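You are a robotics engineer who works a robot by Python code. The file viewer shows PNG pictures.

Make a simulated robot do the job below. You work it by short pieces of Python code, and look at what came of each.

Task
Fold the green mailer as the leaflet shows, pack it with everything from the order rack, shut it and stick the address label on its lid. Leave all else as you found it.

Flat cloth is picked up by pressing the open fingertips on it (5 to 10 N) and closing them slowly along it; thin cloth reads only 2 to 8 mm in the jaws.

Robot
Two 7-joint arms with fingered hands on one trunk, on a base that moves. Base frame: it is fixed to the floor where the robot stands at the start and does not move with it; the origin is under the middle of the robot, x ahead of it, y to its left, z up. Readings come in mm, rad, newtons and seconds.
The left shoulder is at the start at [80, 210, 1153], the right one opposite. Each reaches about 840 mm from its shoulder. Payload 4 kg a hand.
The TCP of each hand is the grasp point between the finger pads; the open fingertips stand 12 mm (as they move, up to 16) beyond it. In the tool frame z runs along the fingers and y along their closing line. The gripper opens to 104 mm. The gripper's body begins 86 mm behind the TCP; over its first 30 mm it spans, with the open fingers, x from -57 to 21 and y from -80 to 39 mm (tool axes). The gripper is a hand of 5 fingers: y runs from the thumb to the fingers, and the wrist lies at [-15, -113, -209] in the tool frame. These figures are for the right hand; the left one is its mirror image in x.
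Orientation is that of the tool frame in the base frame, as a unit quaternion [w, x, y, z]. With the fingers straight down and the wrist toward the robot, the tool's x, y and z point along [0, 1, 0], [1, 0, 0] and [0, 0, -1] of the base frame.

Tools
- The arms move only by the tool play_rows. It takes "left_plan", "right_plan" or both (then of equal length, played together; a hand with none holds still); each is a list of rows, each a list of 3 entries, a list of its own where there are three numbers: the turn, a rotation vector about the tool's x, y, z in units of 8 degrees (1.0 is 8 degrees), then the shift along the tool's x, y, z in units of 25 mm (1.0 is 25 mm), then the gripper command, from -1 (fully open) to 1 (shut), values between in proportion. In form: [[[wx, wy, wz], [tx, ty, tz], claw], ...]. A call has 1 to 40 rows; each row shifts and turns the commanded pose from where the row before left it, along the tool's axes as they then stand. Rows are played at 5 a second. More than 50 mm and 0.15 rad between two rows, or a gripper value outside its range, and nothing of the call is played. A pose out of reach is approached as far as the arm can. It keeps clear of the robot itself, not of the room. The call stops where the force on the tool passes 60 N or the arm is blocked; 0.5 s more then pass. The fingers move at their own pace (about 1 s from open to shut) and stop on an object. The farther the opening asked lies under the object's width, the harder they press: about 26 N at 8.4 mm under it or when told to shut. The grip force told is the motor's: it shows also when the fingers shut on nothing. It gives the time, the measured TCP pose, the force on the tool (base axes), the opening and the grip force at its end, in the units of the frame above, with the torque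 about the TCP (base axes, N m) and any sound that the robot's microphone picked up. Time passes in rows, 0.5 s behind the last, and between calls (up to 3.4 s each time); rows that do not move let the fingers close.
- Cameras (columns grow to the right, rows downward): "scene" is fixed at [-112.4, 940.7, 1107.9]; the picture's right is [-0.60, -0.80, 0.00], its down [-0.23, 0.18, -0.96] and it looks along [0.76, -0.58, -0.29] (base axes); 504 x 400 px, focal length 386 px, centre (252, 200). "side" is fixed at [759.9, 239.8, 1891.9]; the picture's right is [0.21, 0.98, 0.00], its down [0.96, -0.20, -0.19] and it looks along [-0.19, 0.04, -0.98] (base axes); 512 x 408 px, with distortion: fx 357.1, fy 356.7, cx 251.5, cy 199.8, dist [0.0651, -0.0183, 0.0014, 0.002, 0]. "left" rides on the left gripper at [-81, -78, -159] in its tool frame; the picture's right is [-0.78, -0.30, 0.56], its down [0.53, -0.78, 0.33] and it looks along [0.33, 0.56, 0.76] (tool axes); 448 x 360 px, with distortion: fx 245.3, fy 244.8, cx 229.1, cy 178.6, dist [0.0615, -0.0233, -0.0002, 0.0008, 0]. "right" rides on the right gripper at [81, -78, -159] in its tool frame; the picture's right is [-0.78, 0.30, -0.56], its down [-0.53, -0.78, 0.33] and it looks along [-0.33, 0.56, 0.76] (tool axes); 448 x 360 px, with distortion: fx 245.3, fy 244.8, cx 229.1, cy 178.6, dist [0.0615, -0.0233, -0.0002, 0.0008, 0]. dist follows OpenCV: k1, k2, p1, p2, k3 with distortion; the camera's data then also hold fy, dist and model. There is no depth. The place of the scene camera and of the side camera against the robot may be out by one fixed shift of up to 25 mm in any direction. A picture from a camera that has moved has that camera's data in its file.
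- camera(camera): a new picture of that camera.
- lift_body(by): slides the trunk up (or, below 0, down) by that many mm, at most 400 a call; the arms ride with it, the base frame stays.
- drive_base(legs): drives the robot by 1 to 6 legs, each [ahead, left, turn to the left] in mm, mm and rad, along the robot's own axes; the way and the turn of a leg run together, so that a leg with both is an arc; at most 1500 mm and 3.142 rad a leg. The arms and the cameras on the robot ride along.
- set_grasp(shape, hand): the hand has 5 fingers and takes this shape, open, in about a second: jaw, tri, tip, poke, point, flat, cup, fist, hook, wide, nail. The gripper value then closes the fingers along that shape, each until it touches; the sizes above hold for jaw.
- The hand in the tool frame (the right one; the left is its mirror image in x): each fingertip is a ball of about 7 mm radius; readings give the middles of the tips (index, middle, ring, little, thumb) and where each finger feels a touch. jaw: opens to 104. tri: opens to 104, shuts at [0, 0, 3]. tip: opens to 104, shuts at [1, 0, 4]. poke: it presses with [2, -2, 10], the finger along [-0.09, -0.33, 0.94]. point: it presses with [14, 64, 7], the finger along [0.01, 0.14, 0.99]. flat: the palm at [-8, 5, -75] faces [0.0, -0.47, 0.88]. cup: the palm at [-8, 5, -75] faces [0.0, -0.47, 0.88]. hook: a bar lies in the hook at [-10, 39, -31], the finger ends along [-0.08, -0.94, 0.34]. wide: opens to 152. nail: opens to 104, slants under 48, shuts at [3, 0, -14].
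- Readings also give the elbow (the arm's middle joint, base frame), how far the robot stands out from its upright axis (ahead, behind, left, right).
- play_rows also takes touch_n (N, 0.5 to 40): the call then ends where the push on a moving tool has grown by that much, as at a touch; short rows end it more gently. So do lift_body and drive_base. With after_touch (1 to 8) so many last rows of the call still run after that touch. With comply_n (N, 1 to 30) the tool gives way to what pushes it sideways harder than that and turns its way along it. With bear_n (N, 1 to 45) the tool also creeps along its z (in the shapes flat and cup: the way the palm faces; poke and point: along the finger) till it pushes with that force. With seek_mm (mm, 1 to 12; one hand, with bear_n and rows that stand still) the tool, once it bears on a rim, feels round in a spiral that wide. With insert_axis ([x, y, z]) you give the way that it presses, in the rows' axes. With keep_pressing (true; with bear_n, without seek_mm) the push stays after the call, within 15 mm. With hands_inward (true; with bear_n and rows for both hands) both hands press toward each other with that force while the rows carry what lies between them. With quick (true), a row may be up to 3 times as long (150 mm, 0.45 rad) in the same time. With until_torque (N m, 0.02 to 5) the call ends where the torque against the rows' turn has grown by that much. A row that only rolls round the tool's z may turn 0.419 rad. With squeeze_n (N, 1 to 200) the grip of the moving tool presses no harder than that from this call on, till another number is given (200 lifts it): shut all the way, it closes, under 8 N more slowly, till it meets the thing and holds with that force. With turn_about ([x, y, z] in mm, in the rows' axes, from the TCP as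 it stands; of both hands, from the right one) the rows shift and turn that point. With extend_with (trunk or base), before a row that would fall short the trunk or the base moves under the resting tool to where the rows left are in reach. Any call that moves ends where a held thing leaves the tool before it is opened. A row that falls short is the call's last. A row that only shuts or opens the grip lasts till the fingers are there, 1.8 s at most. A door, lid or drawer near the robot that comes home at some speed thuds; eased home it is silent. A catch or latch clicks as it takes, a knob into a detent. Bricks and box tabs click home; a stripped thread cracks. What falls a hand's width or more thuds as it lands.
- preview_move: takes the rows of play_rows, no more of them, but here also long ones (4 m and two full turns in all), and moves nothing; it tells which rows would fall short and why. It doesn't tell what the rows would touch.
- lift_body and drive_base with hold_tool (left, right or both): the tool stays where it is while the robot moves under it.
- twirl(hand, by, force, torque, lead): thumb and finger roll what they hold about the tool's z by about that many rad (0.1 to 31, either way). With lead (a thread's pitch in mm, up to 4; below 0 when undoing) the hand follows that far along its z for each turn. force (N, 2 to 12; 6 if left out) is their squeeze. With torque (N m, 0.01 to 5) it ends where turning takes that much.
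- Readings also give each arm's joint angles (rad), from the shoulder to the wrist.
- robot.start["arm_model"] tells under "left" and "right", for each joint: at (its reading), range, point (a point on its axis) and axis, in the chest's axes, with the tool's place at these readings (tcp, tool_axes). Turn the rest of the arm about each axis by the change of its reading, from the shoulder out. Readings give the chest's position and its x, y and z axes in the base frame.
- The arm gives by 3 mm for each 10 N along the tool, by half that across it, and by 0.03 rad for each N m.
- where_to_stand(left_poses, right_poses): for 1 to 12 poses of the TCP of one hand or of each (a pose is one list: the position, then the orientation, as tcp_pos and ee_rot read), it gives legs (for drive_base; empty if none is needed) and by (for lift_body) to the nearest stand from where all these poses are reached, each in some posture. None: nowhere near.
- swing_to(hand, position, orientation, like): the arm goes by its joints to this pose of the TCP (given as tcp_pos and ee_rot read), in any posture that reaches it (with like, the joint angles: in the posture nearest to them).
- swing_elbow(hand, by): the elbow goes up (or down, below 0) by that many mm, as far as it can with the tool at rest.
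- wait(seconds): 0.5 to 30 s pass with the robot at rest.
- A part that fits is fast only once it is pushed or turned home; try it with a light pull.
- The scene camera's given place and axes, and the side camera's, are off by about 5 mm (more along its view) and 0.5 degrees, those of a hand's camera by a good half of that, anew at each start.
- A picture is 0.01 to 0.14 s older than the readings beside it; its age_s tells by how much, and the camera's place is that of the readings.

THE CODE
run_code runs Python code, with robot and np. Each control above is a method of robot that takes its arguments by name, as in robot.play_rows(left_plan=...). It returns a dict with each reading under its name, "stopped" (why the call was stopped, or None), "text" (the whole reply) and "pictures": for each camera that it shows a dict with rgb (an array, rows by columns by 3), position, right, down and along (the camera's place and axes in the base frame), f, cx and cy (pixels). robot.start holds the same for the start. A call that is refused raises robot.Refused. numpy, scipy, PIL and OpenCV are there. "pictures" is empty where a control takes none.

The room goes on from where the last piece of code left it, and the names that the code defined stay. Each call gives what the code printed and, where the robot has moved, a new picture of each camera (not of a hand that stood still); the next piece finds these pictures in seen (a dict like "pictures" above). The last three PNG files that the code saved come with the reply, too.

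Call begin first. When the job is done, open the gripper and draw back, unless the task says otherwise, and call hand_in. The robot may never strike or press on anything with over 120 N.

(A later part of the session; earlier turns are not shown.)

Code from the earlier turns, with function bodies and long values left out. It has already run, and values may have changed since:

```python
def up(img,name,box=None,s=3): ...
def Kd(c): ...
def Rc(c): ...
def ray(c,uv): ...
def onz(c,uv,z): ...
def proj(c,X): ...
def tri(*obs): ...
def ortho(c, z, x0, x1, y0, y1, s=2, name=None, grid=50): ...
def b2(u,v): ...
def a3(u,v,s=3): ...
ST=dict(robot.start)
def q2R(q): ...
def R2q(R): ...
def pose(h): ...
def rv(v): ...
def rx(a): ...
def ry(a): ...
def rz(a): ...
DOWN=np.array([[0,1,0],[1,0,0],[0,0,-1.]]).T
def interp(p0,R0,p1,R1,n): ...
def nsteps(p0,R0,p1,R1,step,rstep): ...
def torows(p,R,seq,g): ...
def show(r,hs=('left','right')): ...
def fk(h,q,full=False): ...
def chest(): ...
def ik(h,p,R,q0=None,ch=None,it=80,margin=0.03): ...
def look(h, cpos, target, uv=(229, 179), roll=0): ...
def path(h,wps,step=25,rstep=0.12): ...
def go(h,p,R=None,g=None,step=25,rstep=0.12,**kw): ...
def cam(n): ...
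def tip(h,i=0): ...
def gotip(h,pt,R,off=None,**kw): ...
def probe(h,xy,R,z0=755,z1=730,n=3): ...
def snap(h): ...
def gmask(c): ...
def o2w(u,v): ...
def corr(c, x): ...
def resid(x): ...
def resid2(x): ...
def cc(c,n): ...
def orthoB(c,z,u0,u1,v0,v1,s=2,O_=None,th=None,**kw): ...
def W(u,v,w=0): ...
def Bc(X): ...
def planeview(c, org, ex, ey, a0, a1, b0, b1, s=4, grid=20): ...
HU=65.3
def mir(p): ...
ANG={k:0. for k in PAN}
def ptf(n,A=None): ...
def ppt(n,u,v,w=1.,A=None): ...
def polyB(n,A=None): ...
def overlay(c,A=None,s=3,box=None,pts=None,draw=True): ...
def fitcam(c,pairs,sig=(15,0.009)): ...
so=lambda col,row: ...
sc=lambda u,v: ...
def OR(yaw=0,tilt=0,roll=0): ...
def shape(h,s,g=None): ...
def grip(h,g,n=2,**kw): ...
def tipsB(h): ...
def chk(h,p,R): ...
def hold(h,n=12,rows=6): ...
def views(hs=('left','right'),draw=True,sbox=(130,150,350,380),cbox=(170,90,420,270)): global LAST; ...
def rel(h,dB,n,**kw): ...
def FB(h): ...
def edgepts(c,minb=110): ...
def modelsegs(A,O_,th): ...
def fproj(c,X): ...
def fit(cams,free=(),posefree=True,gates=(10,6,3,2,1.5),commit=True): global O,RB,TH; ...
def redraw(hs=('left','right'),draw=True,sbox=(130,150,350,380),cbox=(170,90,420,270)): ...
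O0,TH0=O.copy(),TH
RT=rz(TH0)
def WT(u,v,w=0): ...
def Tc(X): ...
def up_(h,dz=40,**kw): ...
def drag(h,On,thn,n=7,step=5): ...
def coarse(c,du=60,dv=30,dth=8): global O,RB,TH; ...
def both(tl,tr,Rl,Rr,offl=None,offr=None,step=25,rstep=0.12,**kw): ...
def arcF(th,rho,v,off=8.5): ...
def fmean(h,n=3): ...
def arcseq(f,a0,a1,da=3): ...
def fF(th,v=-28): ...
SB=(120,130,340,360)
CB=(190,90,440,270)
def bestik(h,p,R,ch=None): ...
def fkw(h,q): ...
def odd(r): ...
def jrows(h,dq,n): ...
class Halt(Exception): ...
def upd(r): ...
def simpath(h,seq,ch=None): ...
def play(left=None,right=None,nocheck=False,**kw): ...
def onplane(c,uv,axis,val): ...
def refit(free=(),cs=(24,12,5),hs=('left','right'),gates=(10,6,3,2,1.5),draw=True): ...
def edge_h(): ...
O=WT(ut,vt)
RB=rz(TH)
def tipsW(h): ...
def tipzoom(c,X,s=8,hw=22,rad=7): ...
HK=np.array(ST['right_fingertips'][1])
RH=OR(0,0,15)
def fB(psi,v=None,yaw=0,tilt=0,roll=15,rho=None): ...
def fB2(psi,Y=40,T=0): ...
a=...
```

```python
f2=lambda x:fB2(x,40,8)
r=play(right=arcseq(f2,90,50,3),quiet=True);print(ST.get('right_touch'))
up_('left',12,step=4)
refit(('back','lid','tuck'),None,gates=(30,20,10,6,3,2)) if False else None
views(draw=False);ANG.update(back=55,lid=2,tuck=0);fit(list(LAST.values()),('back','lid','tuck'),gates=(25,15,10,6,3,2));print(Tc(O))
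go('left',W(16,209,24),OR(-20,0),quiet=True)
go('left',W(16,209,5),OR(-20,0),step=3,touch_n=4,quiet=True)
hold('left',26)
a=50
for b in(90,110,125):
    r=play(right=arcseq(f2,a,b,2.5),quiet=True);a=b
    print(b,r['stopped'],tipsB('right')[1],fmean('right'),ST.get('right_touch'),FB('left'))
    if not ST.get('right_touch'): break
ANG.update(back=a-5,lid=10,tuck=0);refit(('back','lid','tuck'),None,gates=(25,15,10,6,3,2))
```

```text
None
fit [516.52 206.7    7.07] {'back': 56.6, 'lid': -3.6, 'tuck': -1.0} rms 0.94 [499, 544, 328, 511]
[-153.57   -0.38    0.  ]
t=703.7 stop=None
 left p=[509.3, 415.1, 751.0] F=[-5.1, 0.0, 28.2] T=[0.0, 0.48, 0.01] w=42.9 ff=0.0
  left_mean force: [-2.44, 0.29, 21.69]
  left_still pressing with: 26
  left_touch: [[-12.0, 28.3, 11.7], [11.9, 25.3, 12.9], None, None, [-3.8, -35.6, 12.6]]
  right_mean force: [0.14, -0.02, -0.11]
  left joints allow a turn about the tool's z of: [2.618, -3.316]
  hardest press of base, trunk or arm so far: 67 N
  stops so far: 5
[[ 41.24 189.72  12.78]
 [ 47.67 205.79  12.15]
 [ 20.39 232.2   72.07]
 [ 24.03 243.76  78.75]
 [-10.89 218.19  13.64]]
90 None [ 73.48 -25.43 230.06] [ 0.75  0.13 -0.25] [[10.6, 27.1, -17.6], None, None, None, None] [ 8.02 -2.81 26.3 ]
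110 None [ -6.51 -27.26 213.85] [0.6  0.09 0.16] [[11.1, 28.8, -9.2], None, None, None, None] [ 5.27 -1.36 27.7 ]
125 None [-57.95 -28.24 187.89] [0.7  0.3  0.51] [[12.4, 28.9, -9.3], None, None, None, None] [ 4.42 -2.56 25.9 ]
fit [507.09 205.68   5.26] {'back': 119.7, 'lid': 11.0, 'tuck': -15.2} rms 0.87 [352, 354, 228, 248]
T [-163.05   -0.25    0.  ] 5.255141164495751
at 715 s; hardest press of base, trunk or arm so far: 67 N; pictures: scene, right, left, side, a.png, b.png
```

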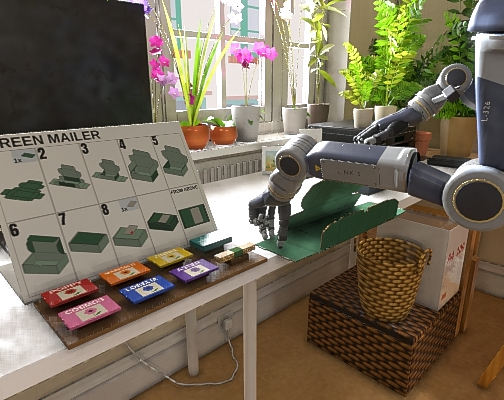

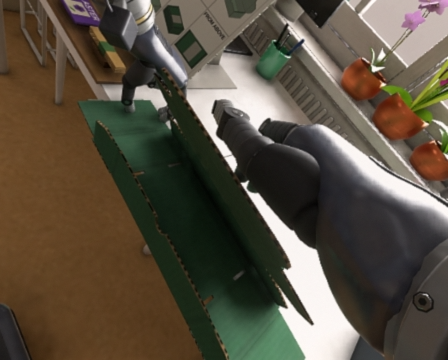

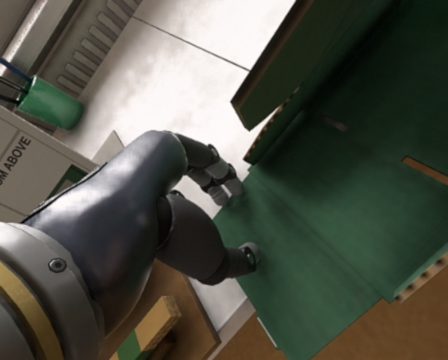

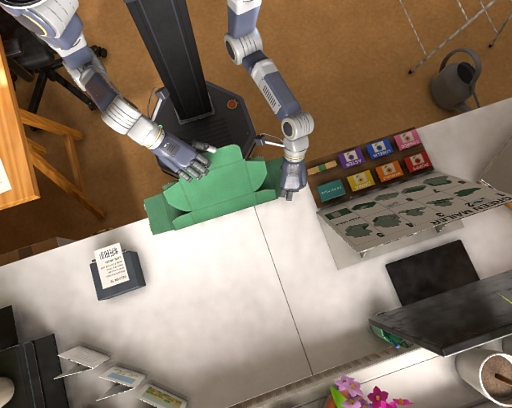

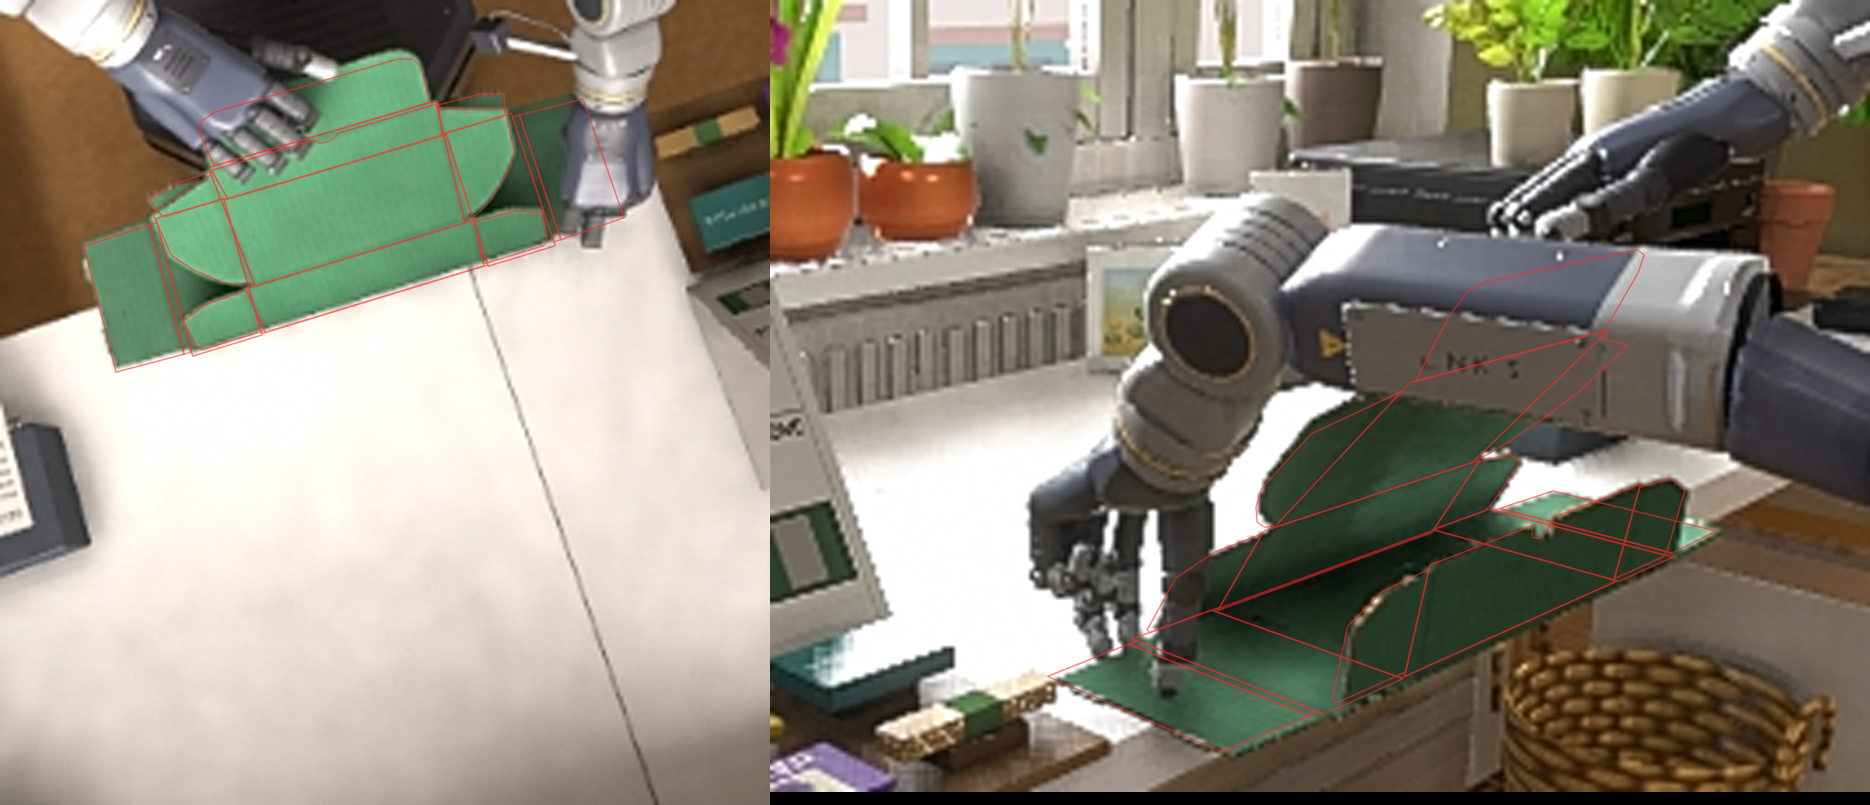

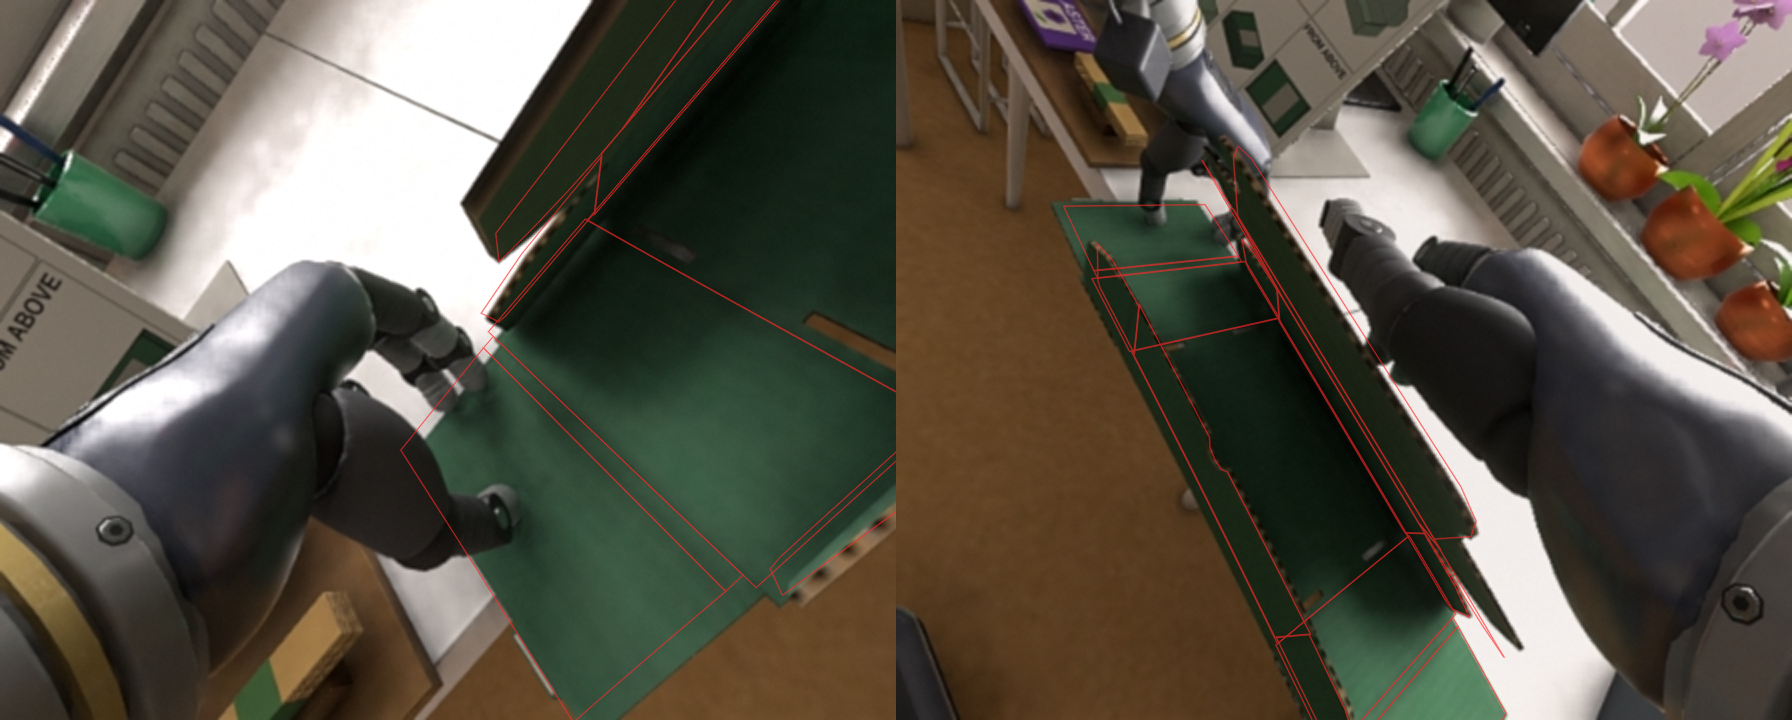

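```python
r=play(right=arcseq(f2,122,66,4),quiet=True);print(ST.get('right_touch'))
p,R=pose('right');go('right',p+RB@[12,0,55],R,quiet=True,step=10)
ANG.update(back=80,lid=0,tuck=0);refit(('back','lid','tuck','front'),None,gates=(25,15,10,6,3,2))
```

```text
None
fit [501.91 205.5    5.86] {'back': 83.3, 'lid': -15.1, 'tuck': 42.5, 'front': 87.5} rms 0.87 [340, 393, 541, 195]
T [-168.22    0.21    0.  ] 5.862149282505551
at 720 s; hardest press of base, trunk or arm so far: 67 N; pictures: scene, right, side, a.png, b.png
```

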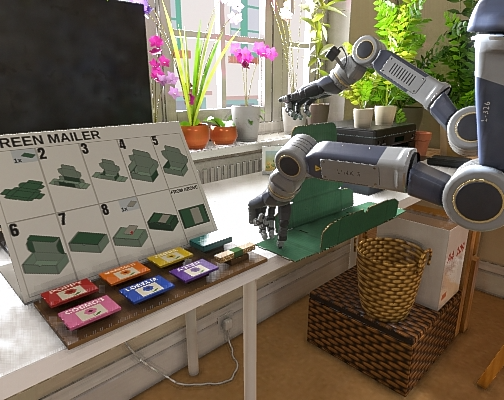

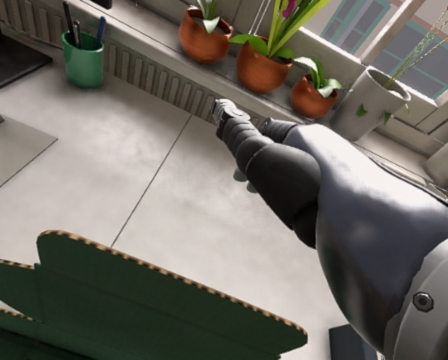

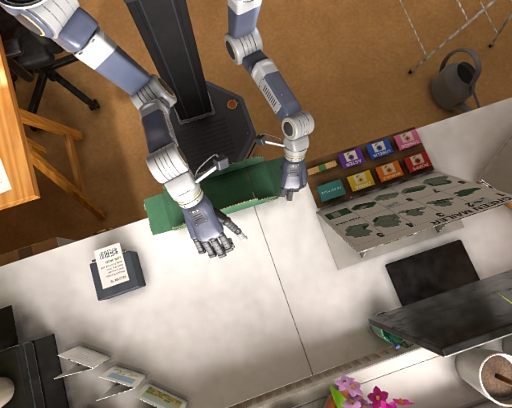

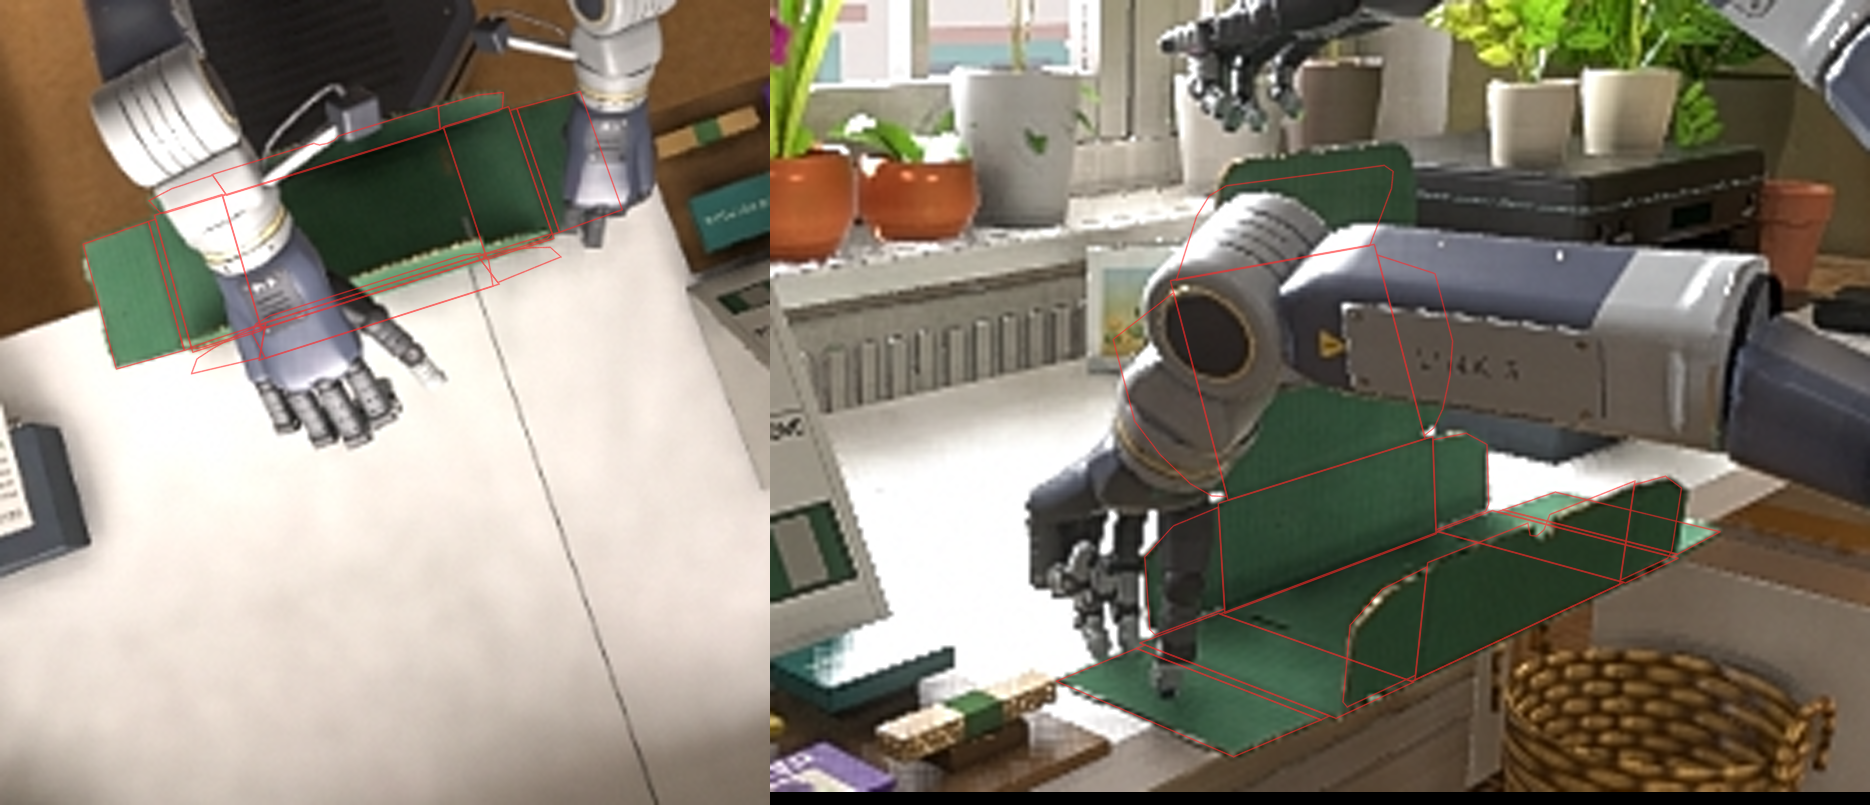

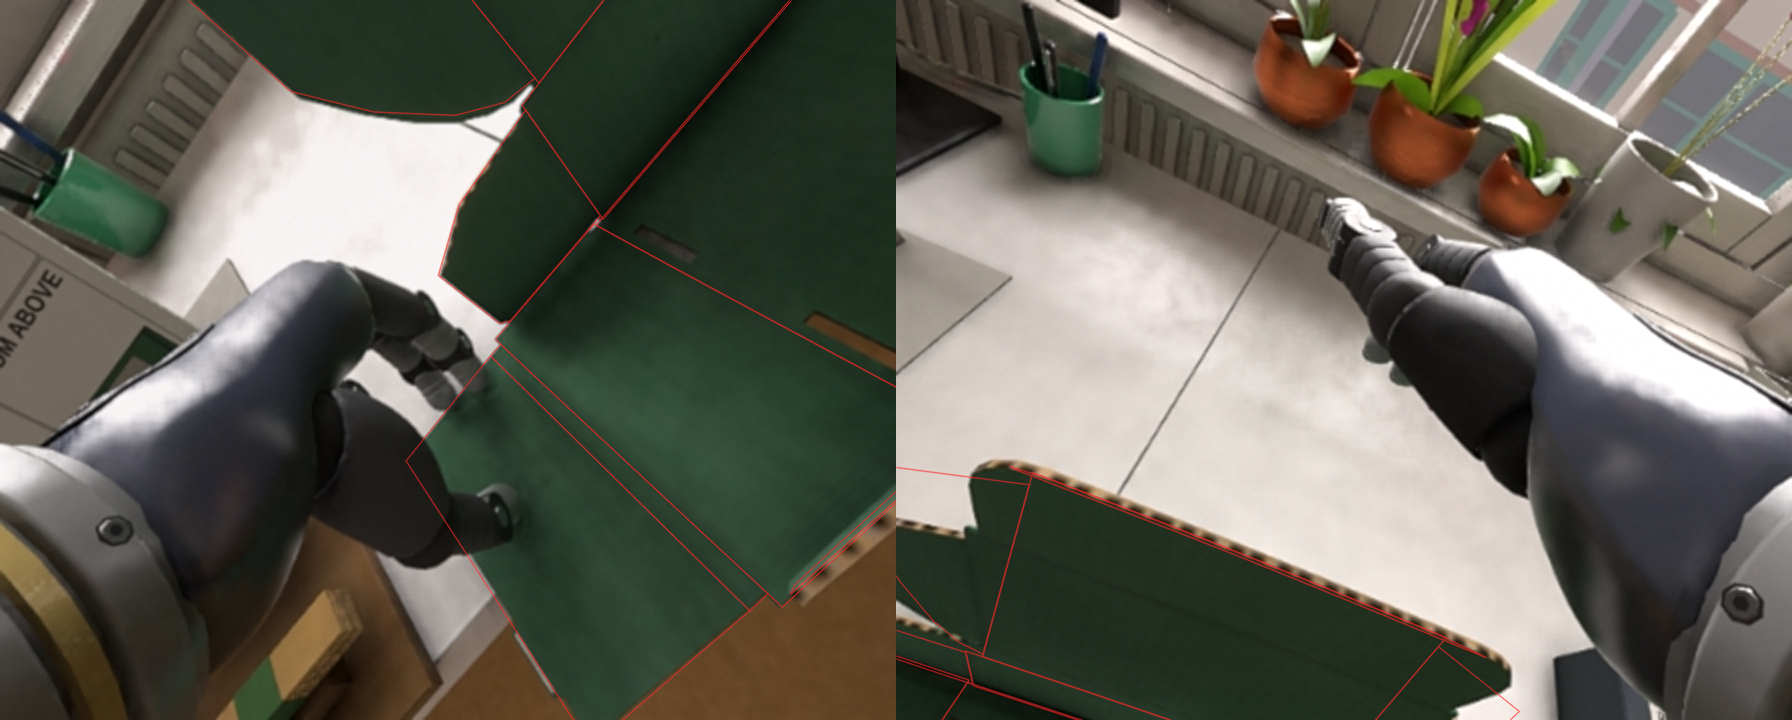

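```python
ANG.update(back=83,lid=2,tuck=0,front=82)
go('right',W(60,-230,300),OR(10,10),quiet=True)
go('right',W(-80,-225,130),OR(0,10),quiet=True)
shape('right','jaw');shape('right','poke',1)
Rl=Rr=RT@DOWN@rx(-12)
gotip('right',W(-85,-212,60),Rr,quiet=True)
gotip('right',W(-78,-212,1),Rr,quiet=True,step=8,touch_n=3)
up_('left',12,step=3);up_('left',90)
shape('left','jaw');shape('left','poke',1)
gotip('left',W(-85,212,100),Rl,quiet=True)
gotip('left',W(-78,212,1),Rl,quiet=True,step=8,touch_n=3)
vt=-8
both(WT(-182,vt+212,1.5),WT(-182,vt-212,1.5),Rl,Rr,step=4,quiet=True,touch_n=4) if False else None
both(WT(-190,vt+212,3),WT(-190,vt-212,3),Rl,Rr,step=4,quiet=True,touch_n=4);print(Tc(tip('left')),Tc(tip('right')),ST['stopped'])
O=WT(-115,-3);TH=TH0;RB=rz(TH);refit(('back','front'),(12,12,3))
```

```text
[-189.74  204.11    3.16] [-191.44 -221.49    2.81] None
fit [553.77 207.79   7.32] {'back': 79.2, 'front': 82.9} rms 0.63 [375, 631, 616, 619]
T [-116.46   -3.85    0.  ] 7.322321783144531
at 749 s; hardest press of base, trunk or arm so far: 67 N; pictures: scene, right, left, side, a.png, b.png
```

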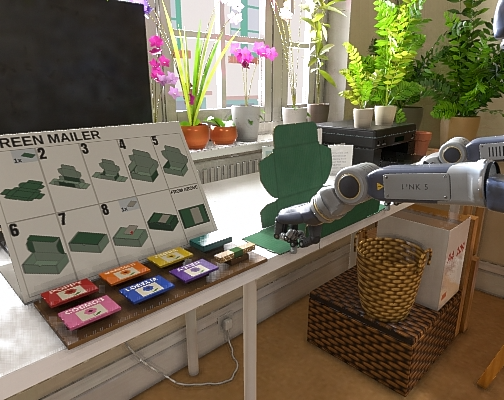

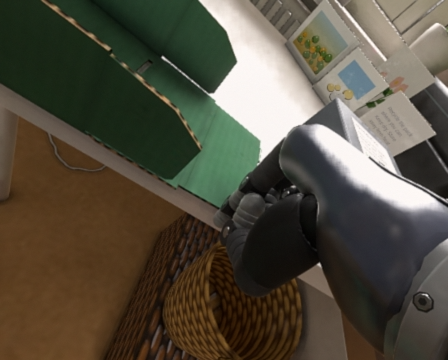

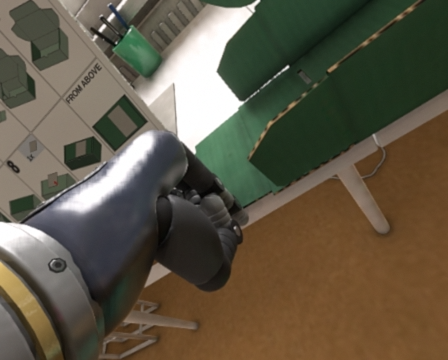

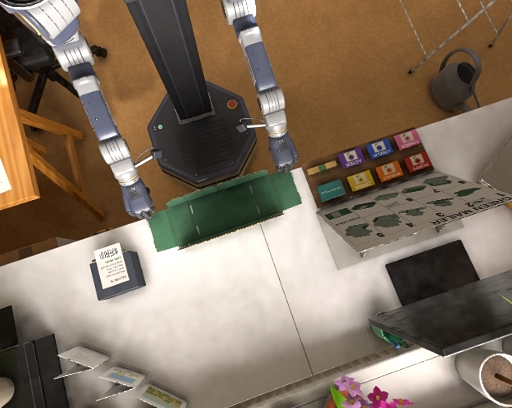

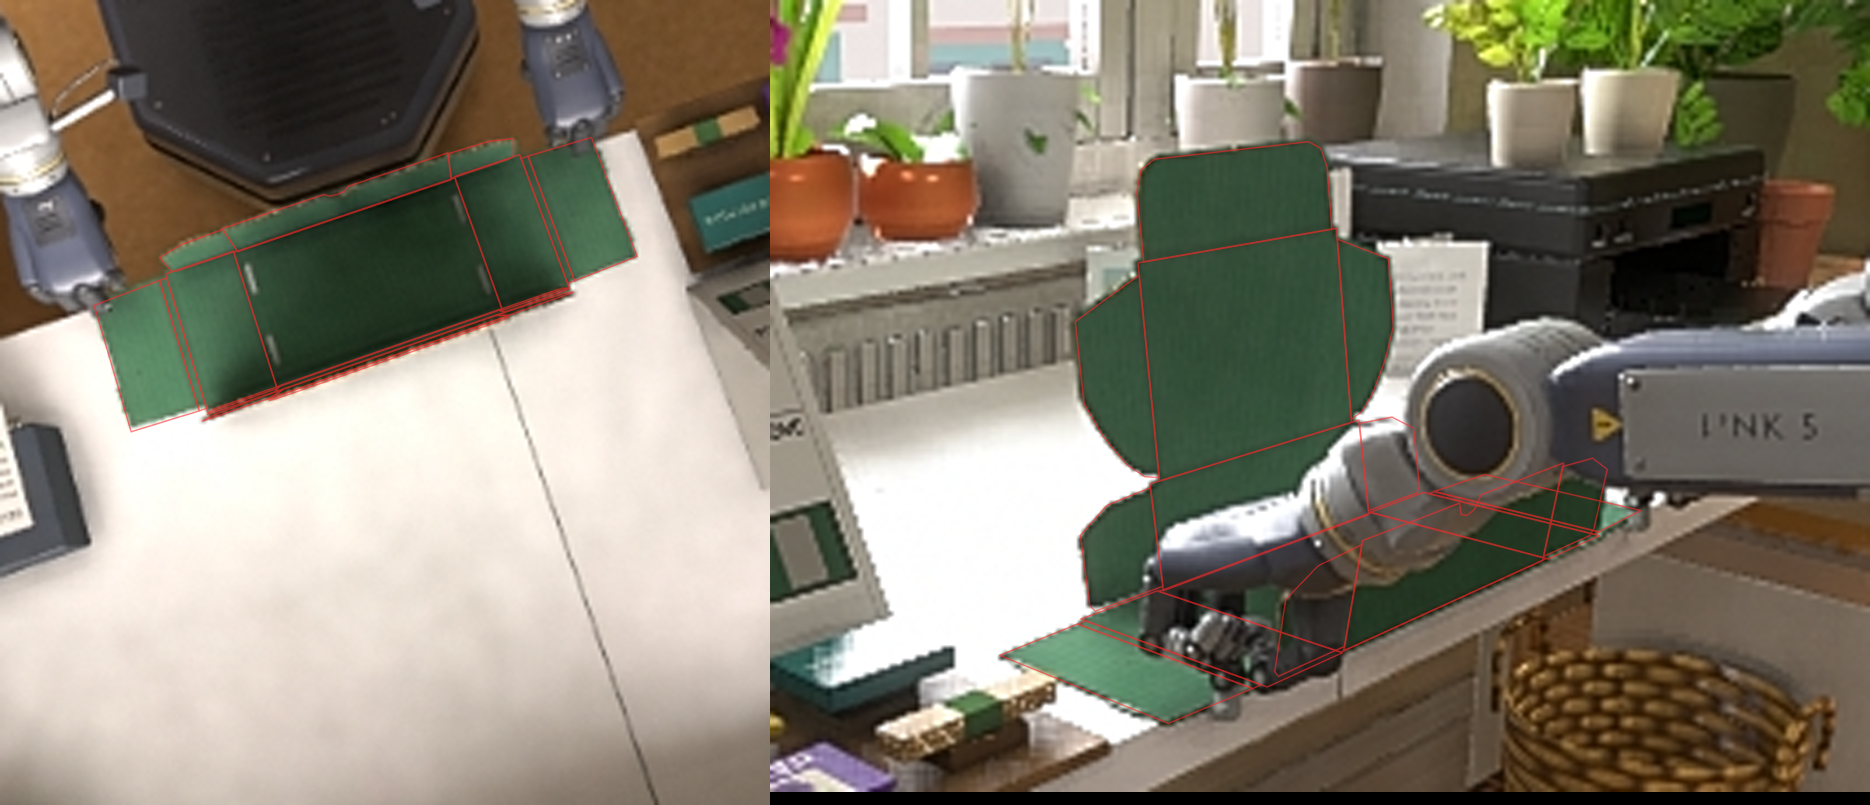

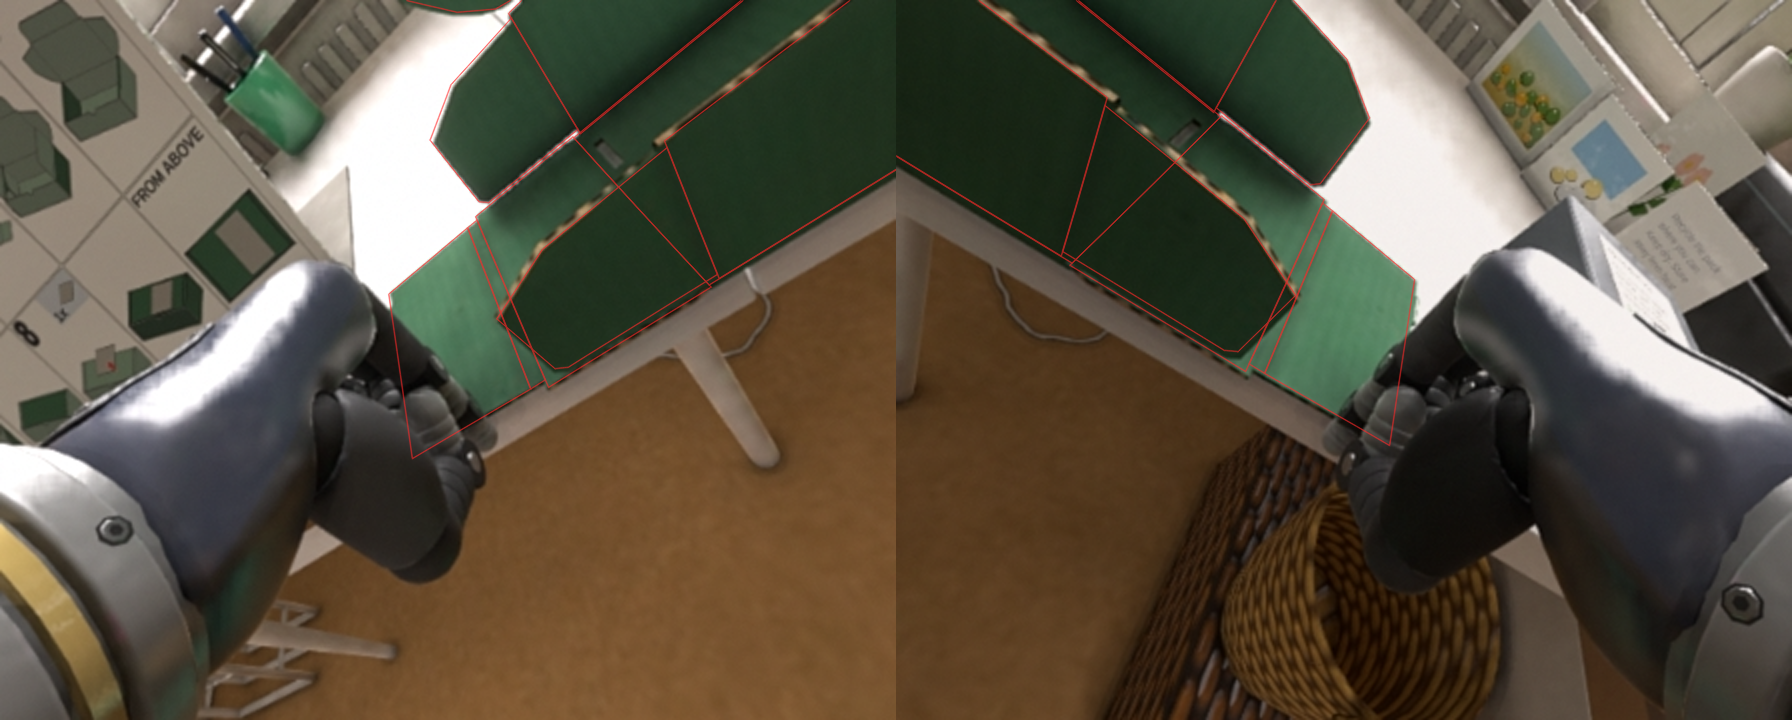

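```python
both(tip('left')+RT@[-10,0,0],tip('right')+RT@[-10,0,0],Rl,Rr,quiet=True)
both(tip('left')+RT@[0,0,110],tip('right')+RT@[0,0,130],Rl,Rr,quiet=True)
shape('left','jaw');shape('left','tri',-0.25)
shape('right','jaw');shape('right','hook');HK=np.array(ST['right_fingertips'][1])
go('left',W(-2,208,100),OR(-18,0),quiet=True)
go('left',W(-2,208,30),OR(-18,0),quiet=True)
go('left',W(-2,208,5),OR(-18,0),step=3,touch_n=4,quiet=True)
hold('left',24)
def f3(psi,rho=None):
    return fB(psi,v=15,yaw=np.interp(psi,[70,130],[10,40]),tilt=np.interp(psi,[30,80,140],[0,15,8]),roll=np.interp(psi,[70,130],[10,5]),rho=np.interp(psi,[70,120],[230,218]) if rho is None else rho)
go('right',W(-80,-200,290),OR(10,15),quiet=True)
go('right',*f3(70,290),quiet=True)
go('right',*f3(70),quiet=True,step=8);print(ST.get('right_touch'),tipsB('right'))
r=play(right=arcseq(f3,70,144,4.5),quiet=True);print(ST.get('right_touch'),FB('right'))
ANG.update(back=137,lid=8,tuck=2);views(sbox=SB,cbox=CB)
r=play(right=arcseq(f3,144,76,6),quiet=True);print(ST.get('right_touch'))
```

```text
t=763.0 stop=None
 left p=[525.4, 414.4, 748.9] F=[-3.0, -0.2, 25.0] T=[0.11, 0.52, 0.05] w=64.9 ff=0.0
  left_mean force: [-2.01, -0.42, 19.91]
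  left_still pressing with: 24
  left_touch: [[-12.4, 42.0, 11.0], [10.5, 38.0, 10.7], None, None, [-4.7, -47.5, 10.8]]
  right_mean force: [0.25, -0.46, -0.08]
  left joints allow a turn about the tool's z of: [2.269, -2.967]
  hardest press of base, trunk or arm so far: 67 N
  stops so far: 5
[[ 33.14 187.29  11.21]
 [ 38.17 205.01  11.29]
 [ -1.   233.99  69.29]
 [  1.51 245.97  75.84]
 [-42.14 221.58  11.54]]
None [[141.08  28.98 223.04]
 [149.68  13.97 213.25]
 [146.61  -5.48 213.91]
 [138.3  -28.26 224.13]
 [142.88  66.97 256.79]]
[[11.9, 29.0, -9.6], None, None, None, None] [1.24 1.05 1.7 ]
None
at 778 s; hardest press of base, trunk or arm so far: 67 N; pictures: scene, right, left, side, a.png, b.png
```

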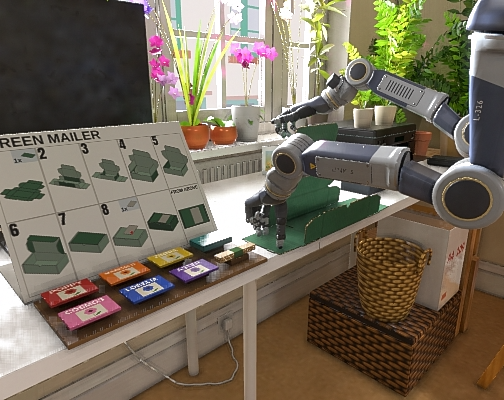

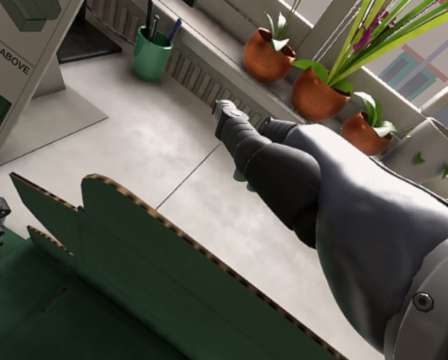

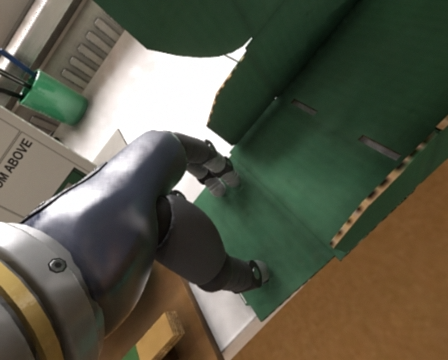

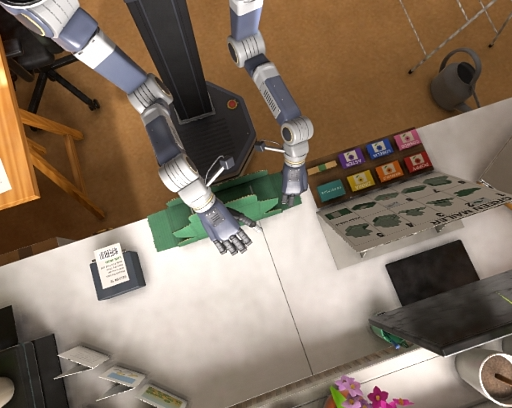

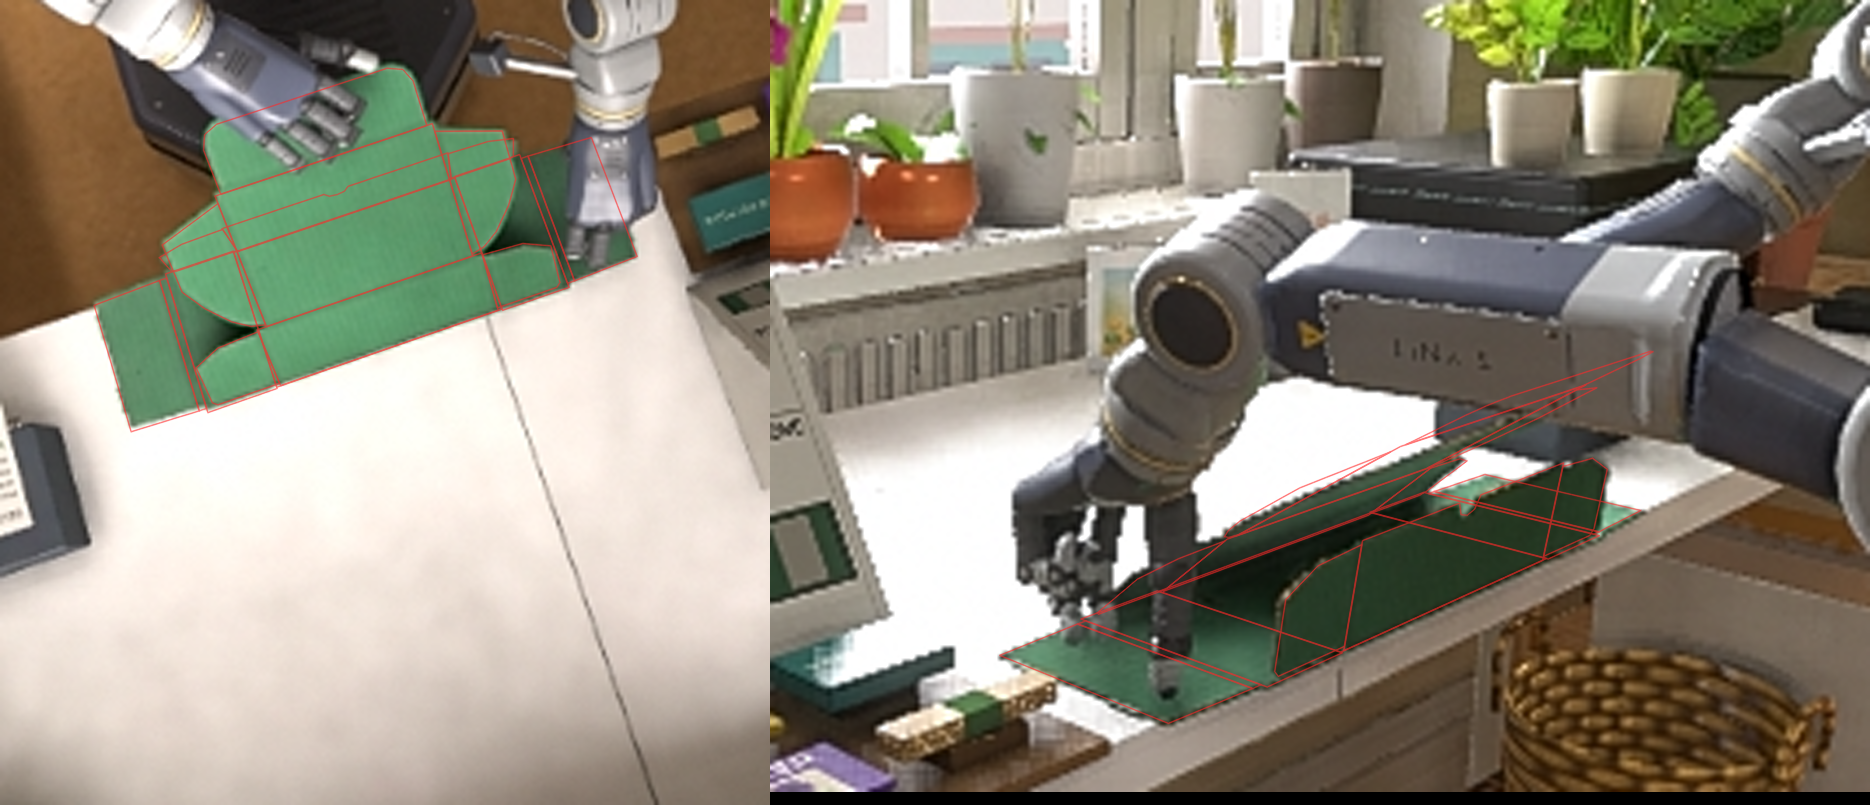

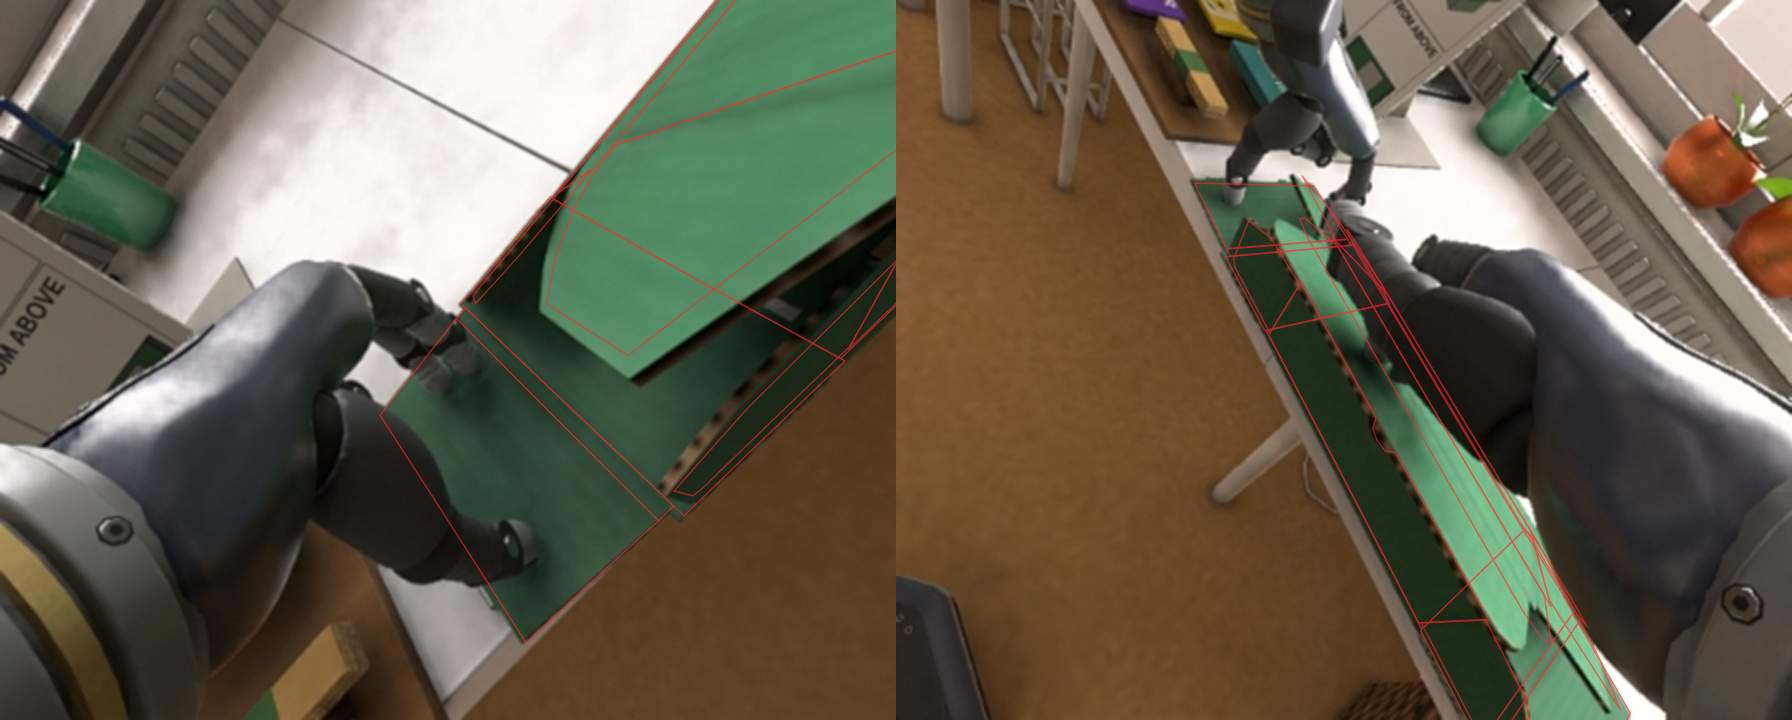

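```python
up_('right',60)
go('right',W(-120,-120,310),OR(20,15),quiet=True)
ANG.update(back=97,lid=1,tuck=0)
def fit2(free,gates=(12,8,5,3,2),hs=('left','right'),posefree=True):
    views(hs,draw=False,sbox=SB,cbox=CB);fit(list(LAST.values()),free,gates=gates,posefree=posefree);redraw(hs,sbox=SB,cbox=CB);print('T',Tc(O),TH)
go('right',W(-170,-60,170),OR(20,15),quiet=True)
fit2(('back','front'))
shape('right','jaw');shape('right','point',1);PT={'right':np.array([12.7,58.3,3.0]),'left':np.array([-12.7,58.3,3.0])};print(ST['right_fingertips'])
Rpt=OR(25,22)
def fF2(th): return (arcF(th,50,88,off=8.5)+RB@[-3,0,0]-Rpt@PT['right'],Rpt)
print(simpath('right',arcseq(fF2,70,140)))
```

```text
fit [552.84 210.31   7.15] {'back': 95.1, 'front': 84.1} rms 0.82 [323, 537, 575, 734]
T [-117.08   -1.23    0.  ] 7.154986358193243
[[14.1, 62.1, -0.4], [-10.0, -6.8, -57.7], [-25.3, -10.5, -63.5], [-37.0, -9.5, -66.2], [17.2, 30.6, -27.0]]
(np.float64(-0.4597401587956933), np.float64(0.9360188949552142), np.float64(0.147950277946556), array([-0.85, -0.09,  0.1 ,  1.47, -0.61, -0.46,  0.73]))
at 787 s; hardest press of base, trunk or arm so far: 67 N; pictures: scene, right, side, a.png, b.png
```

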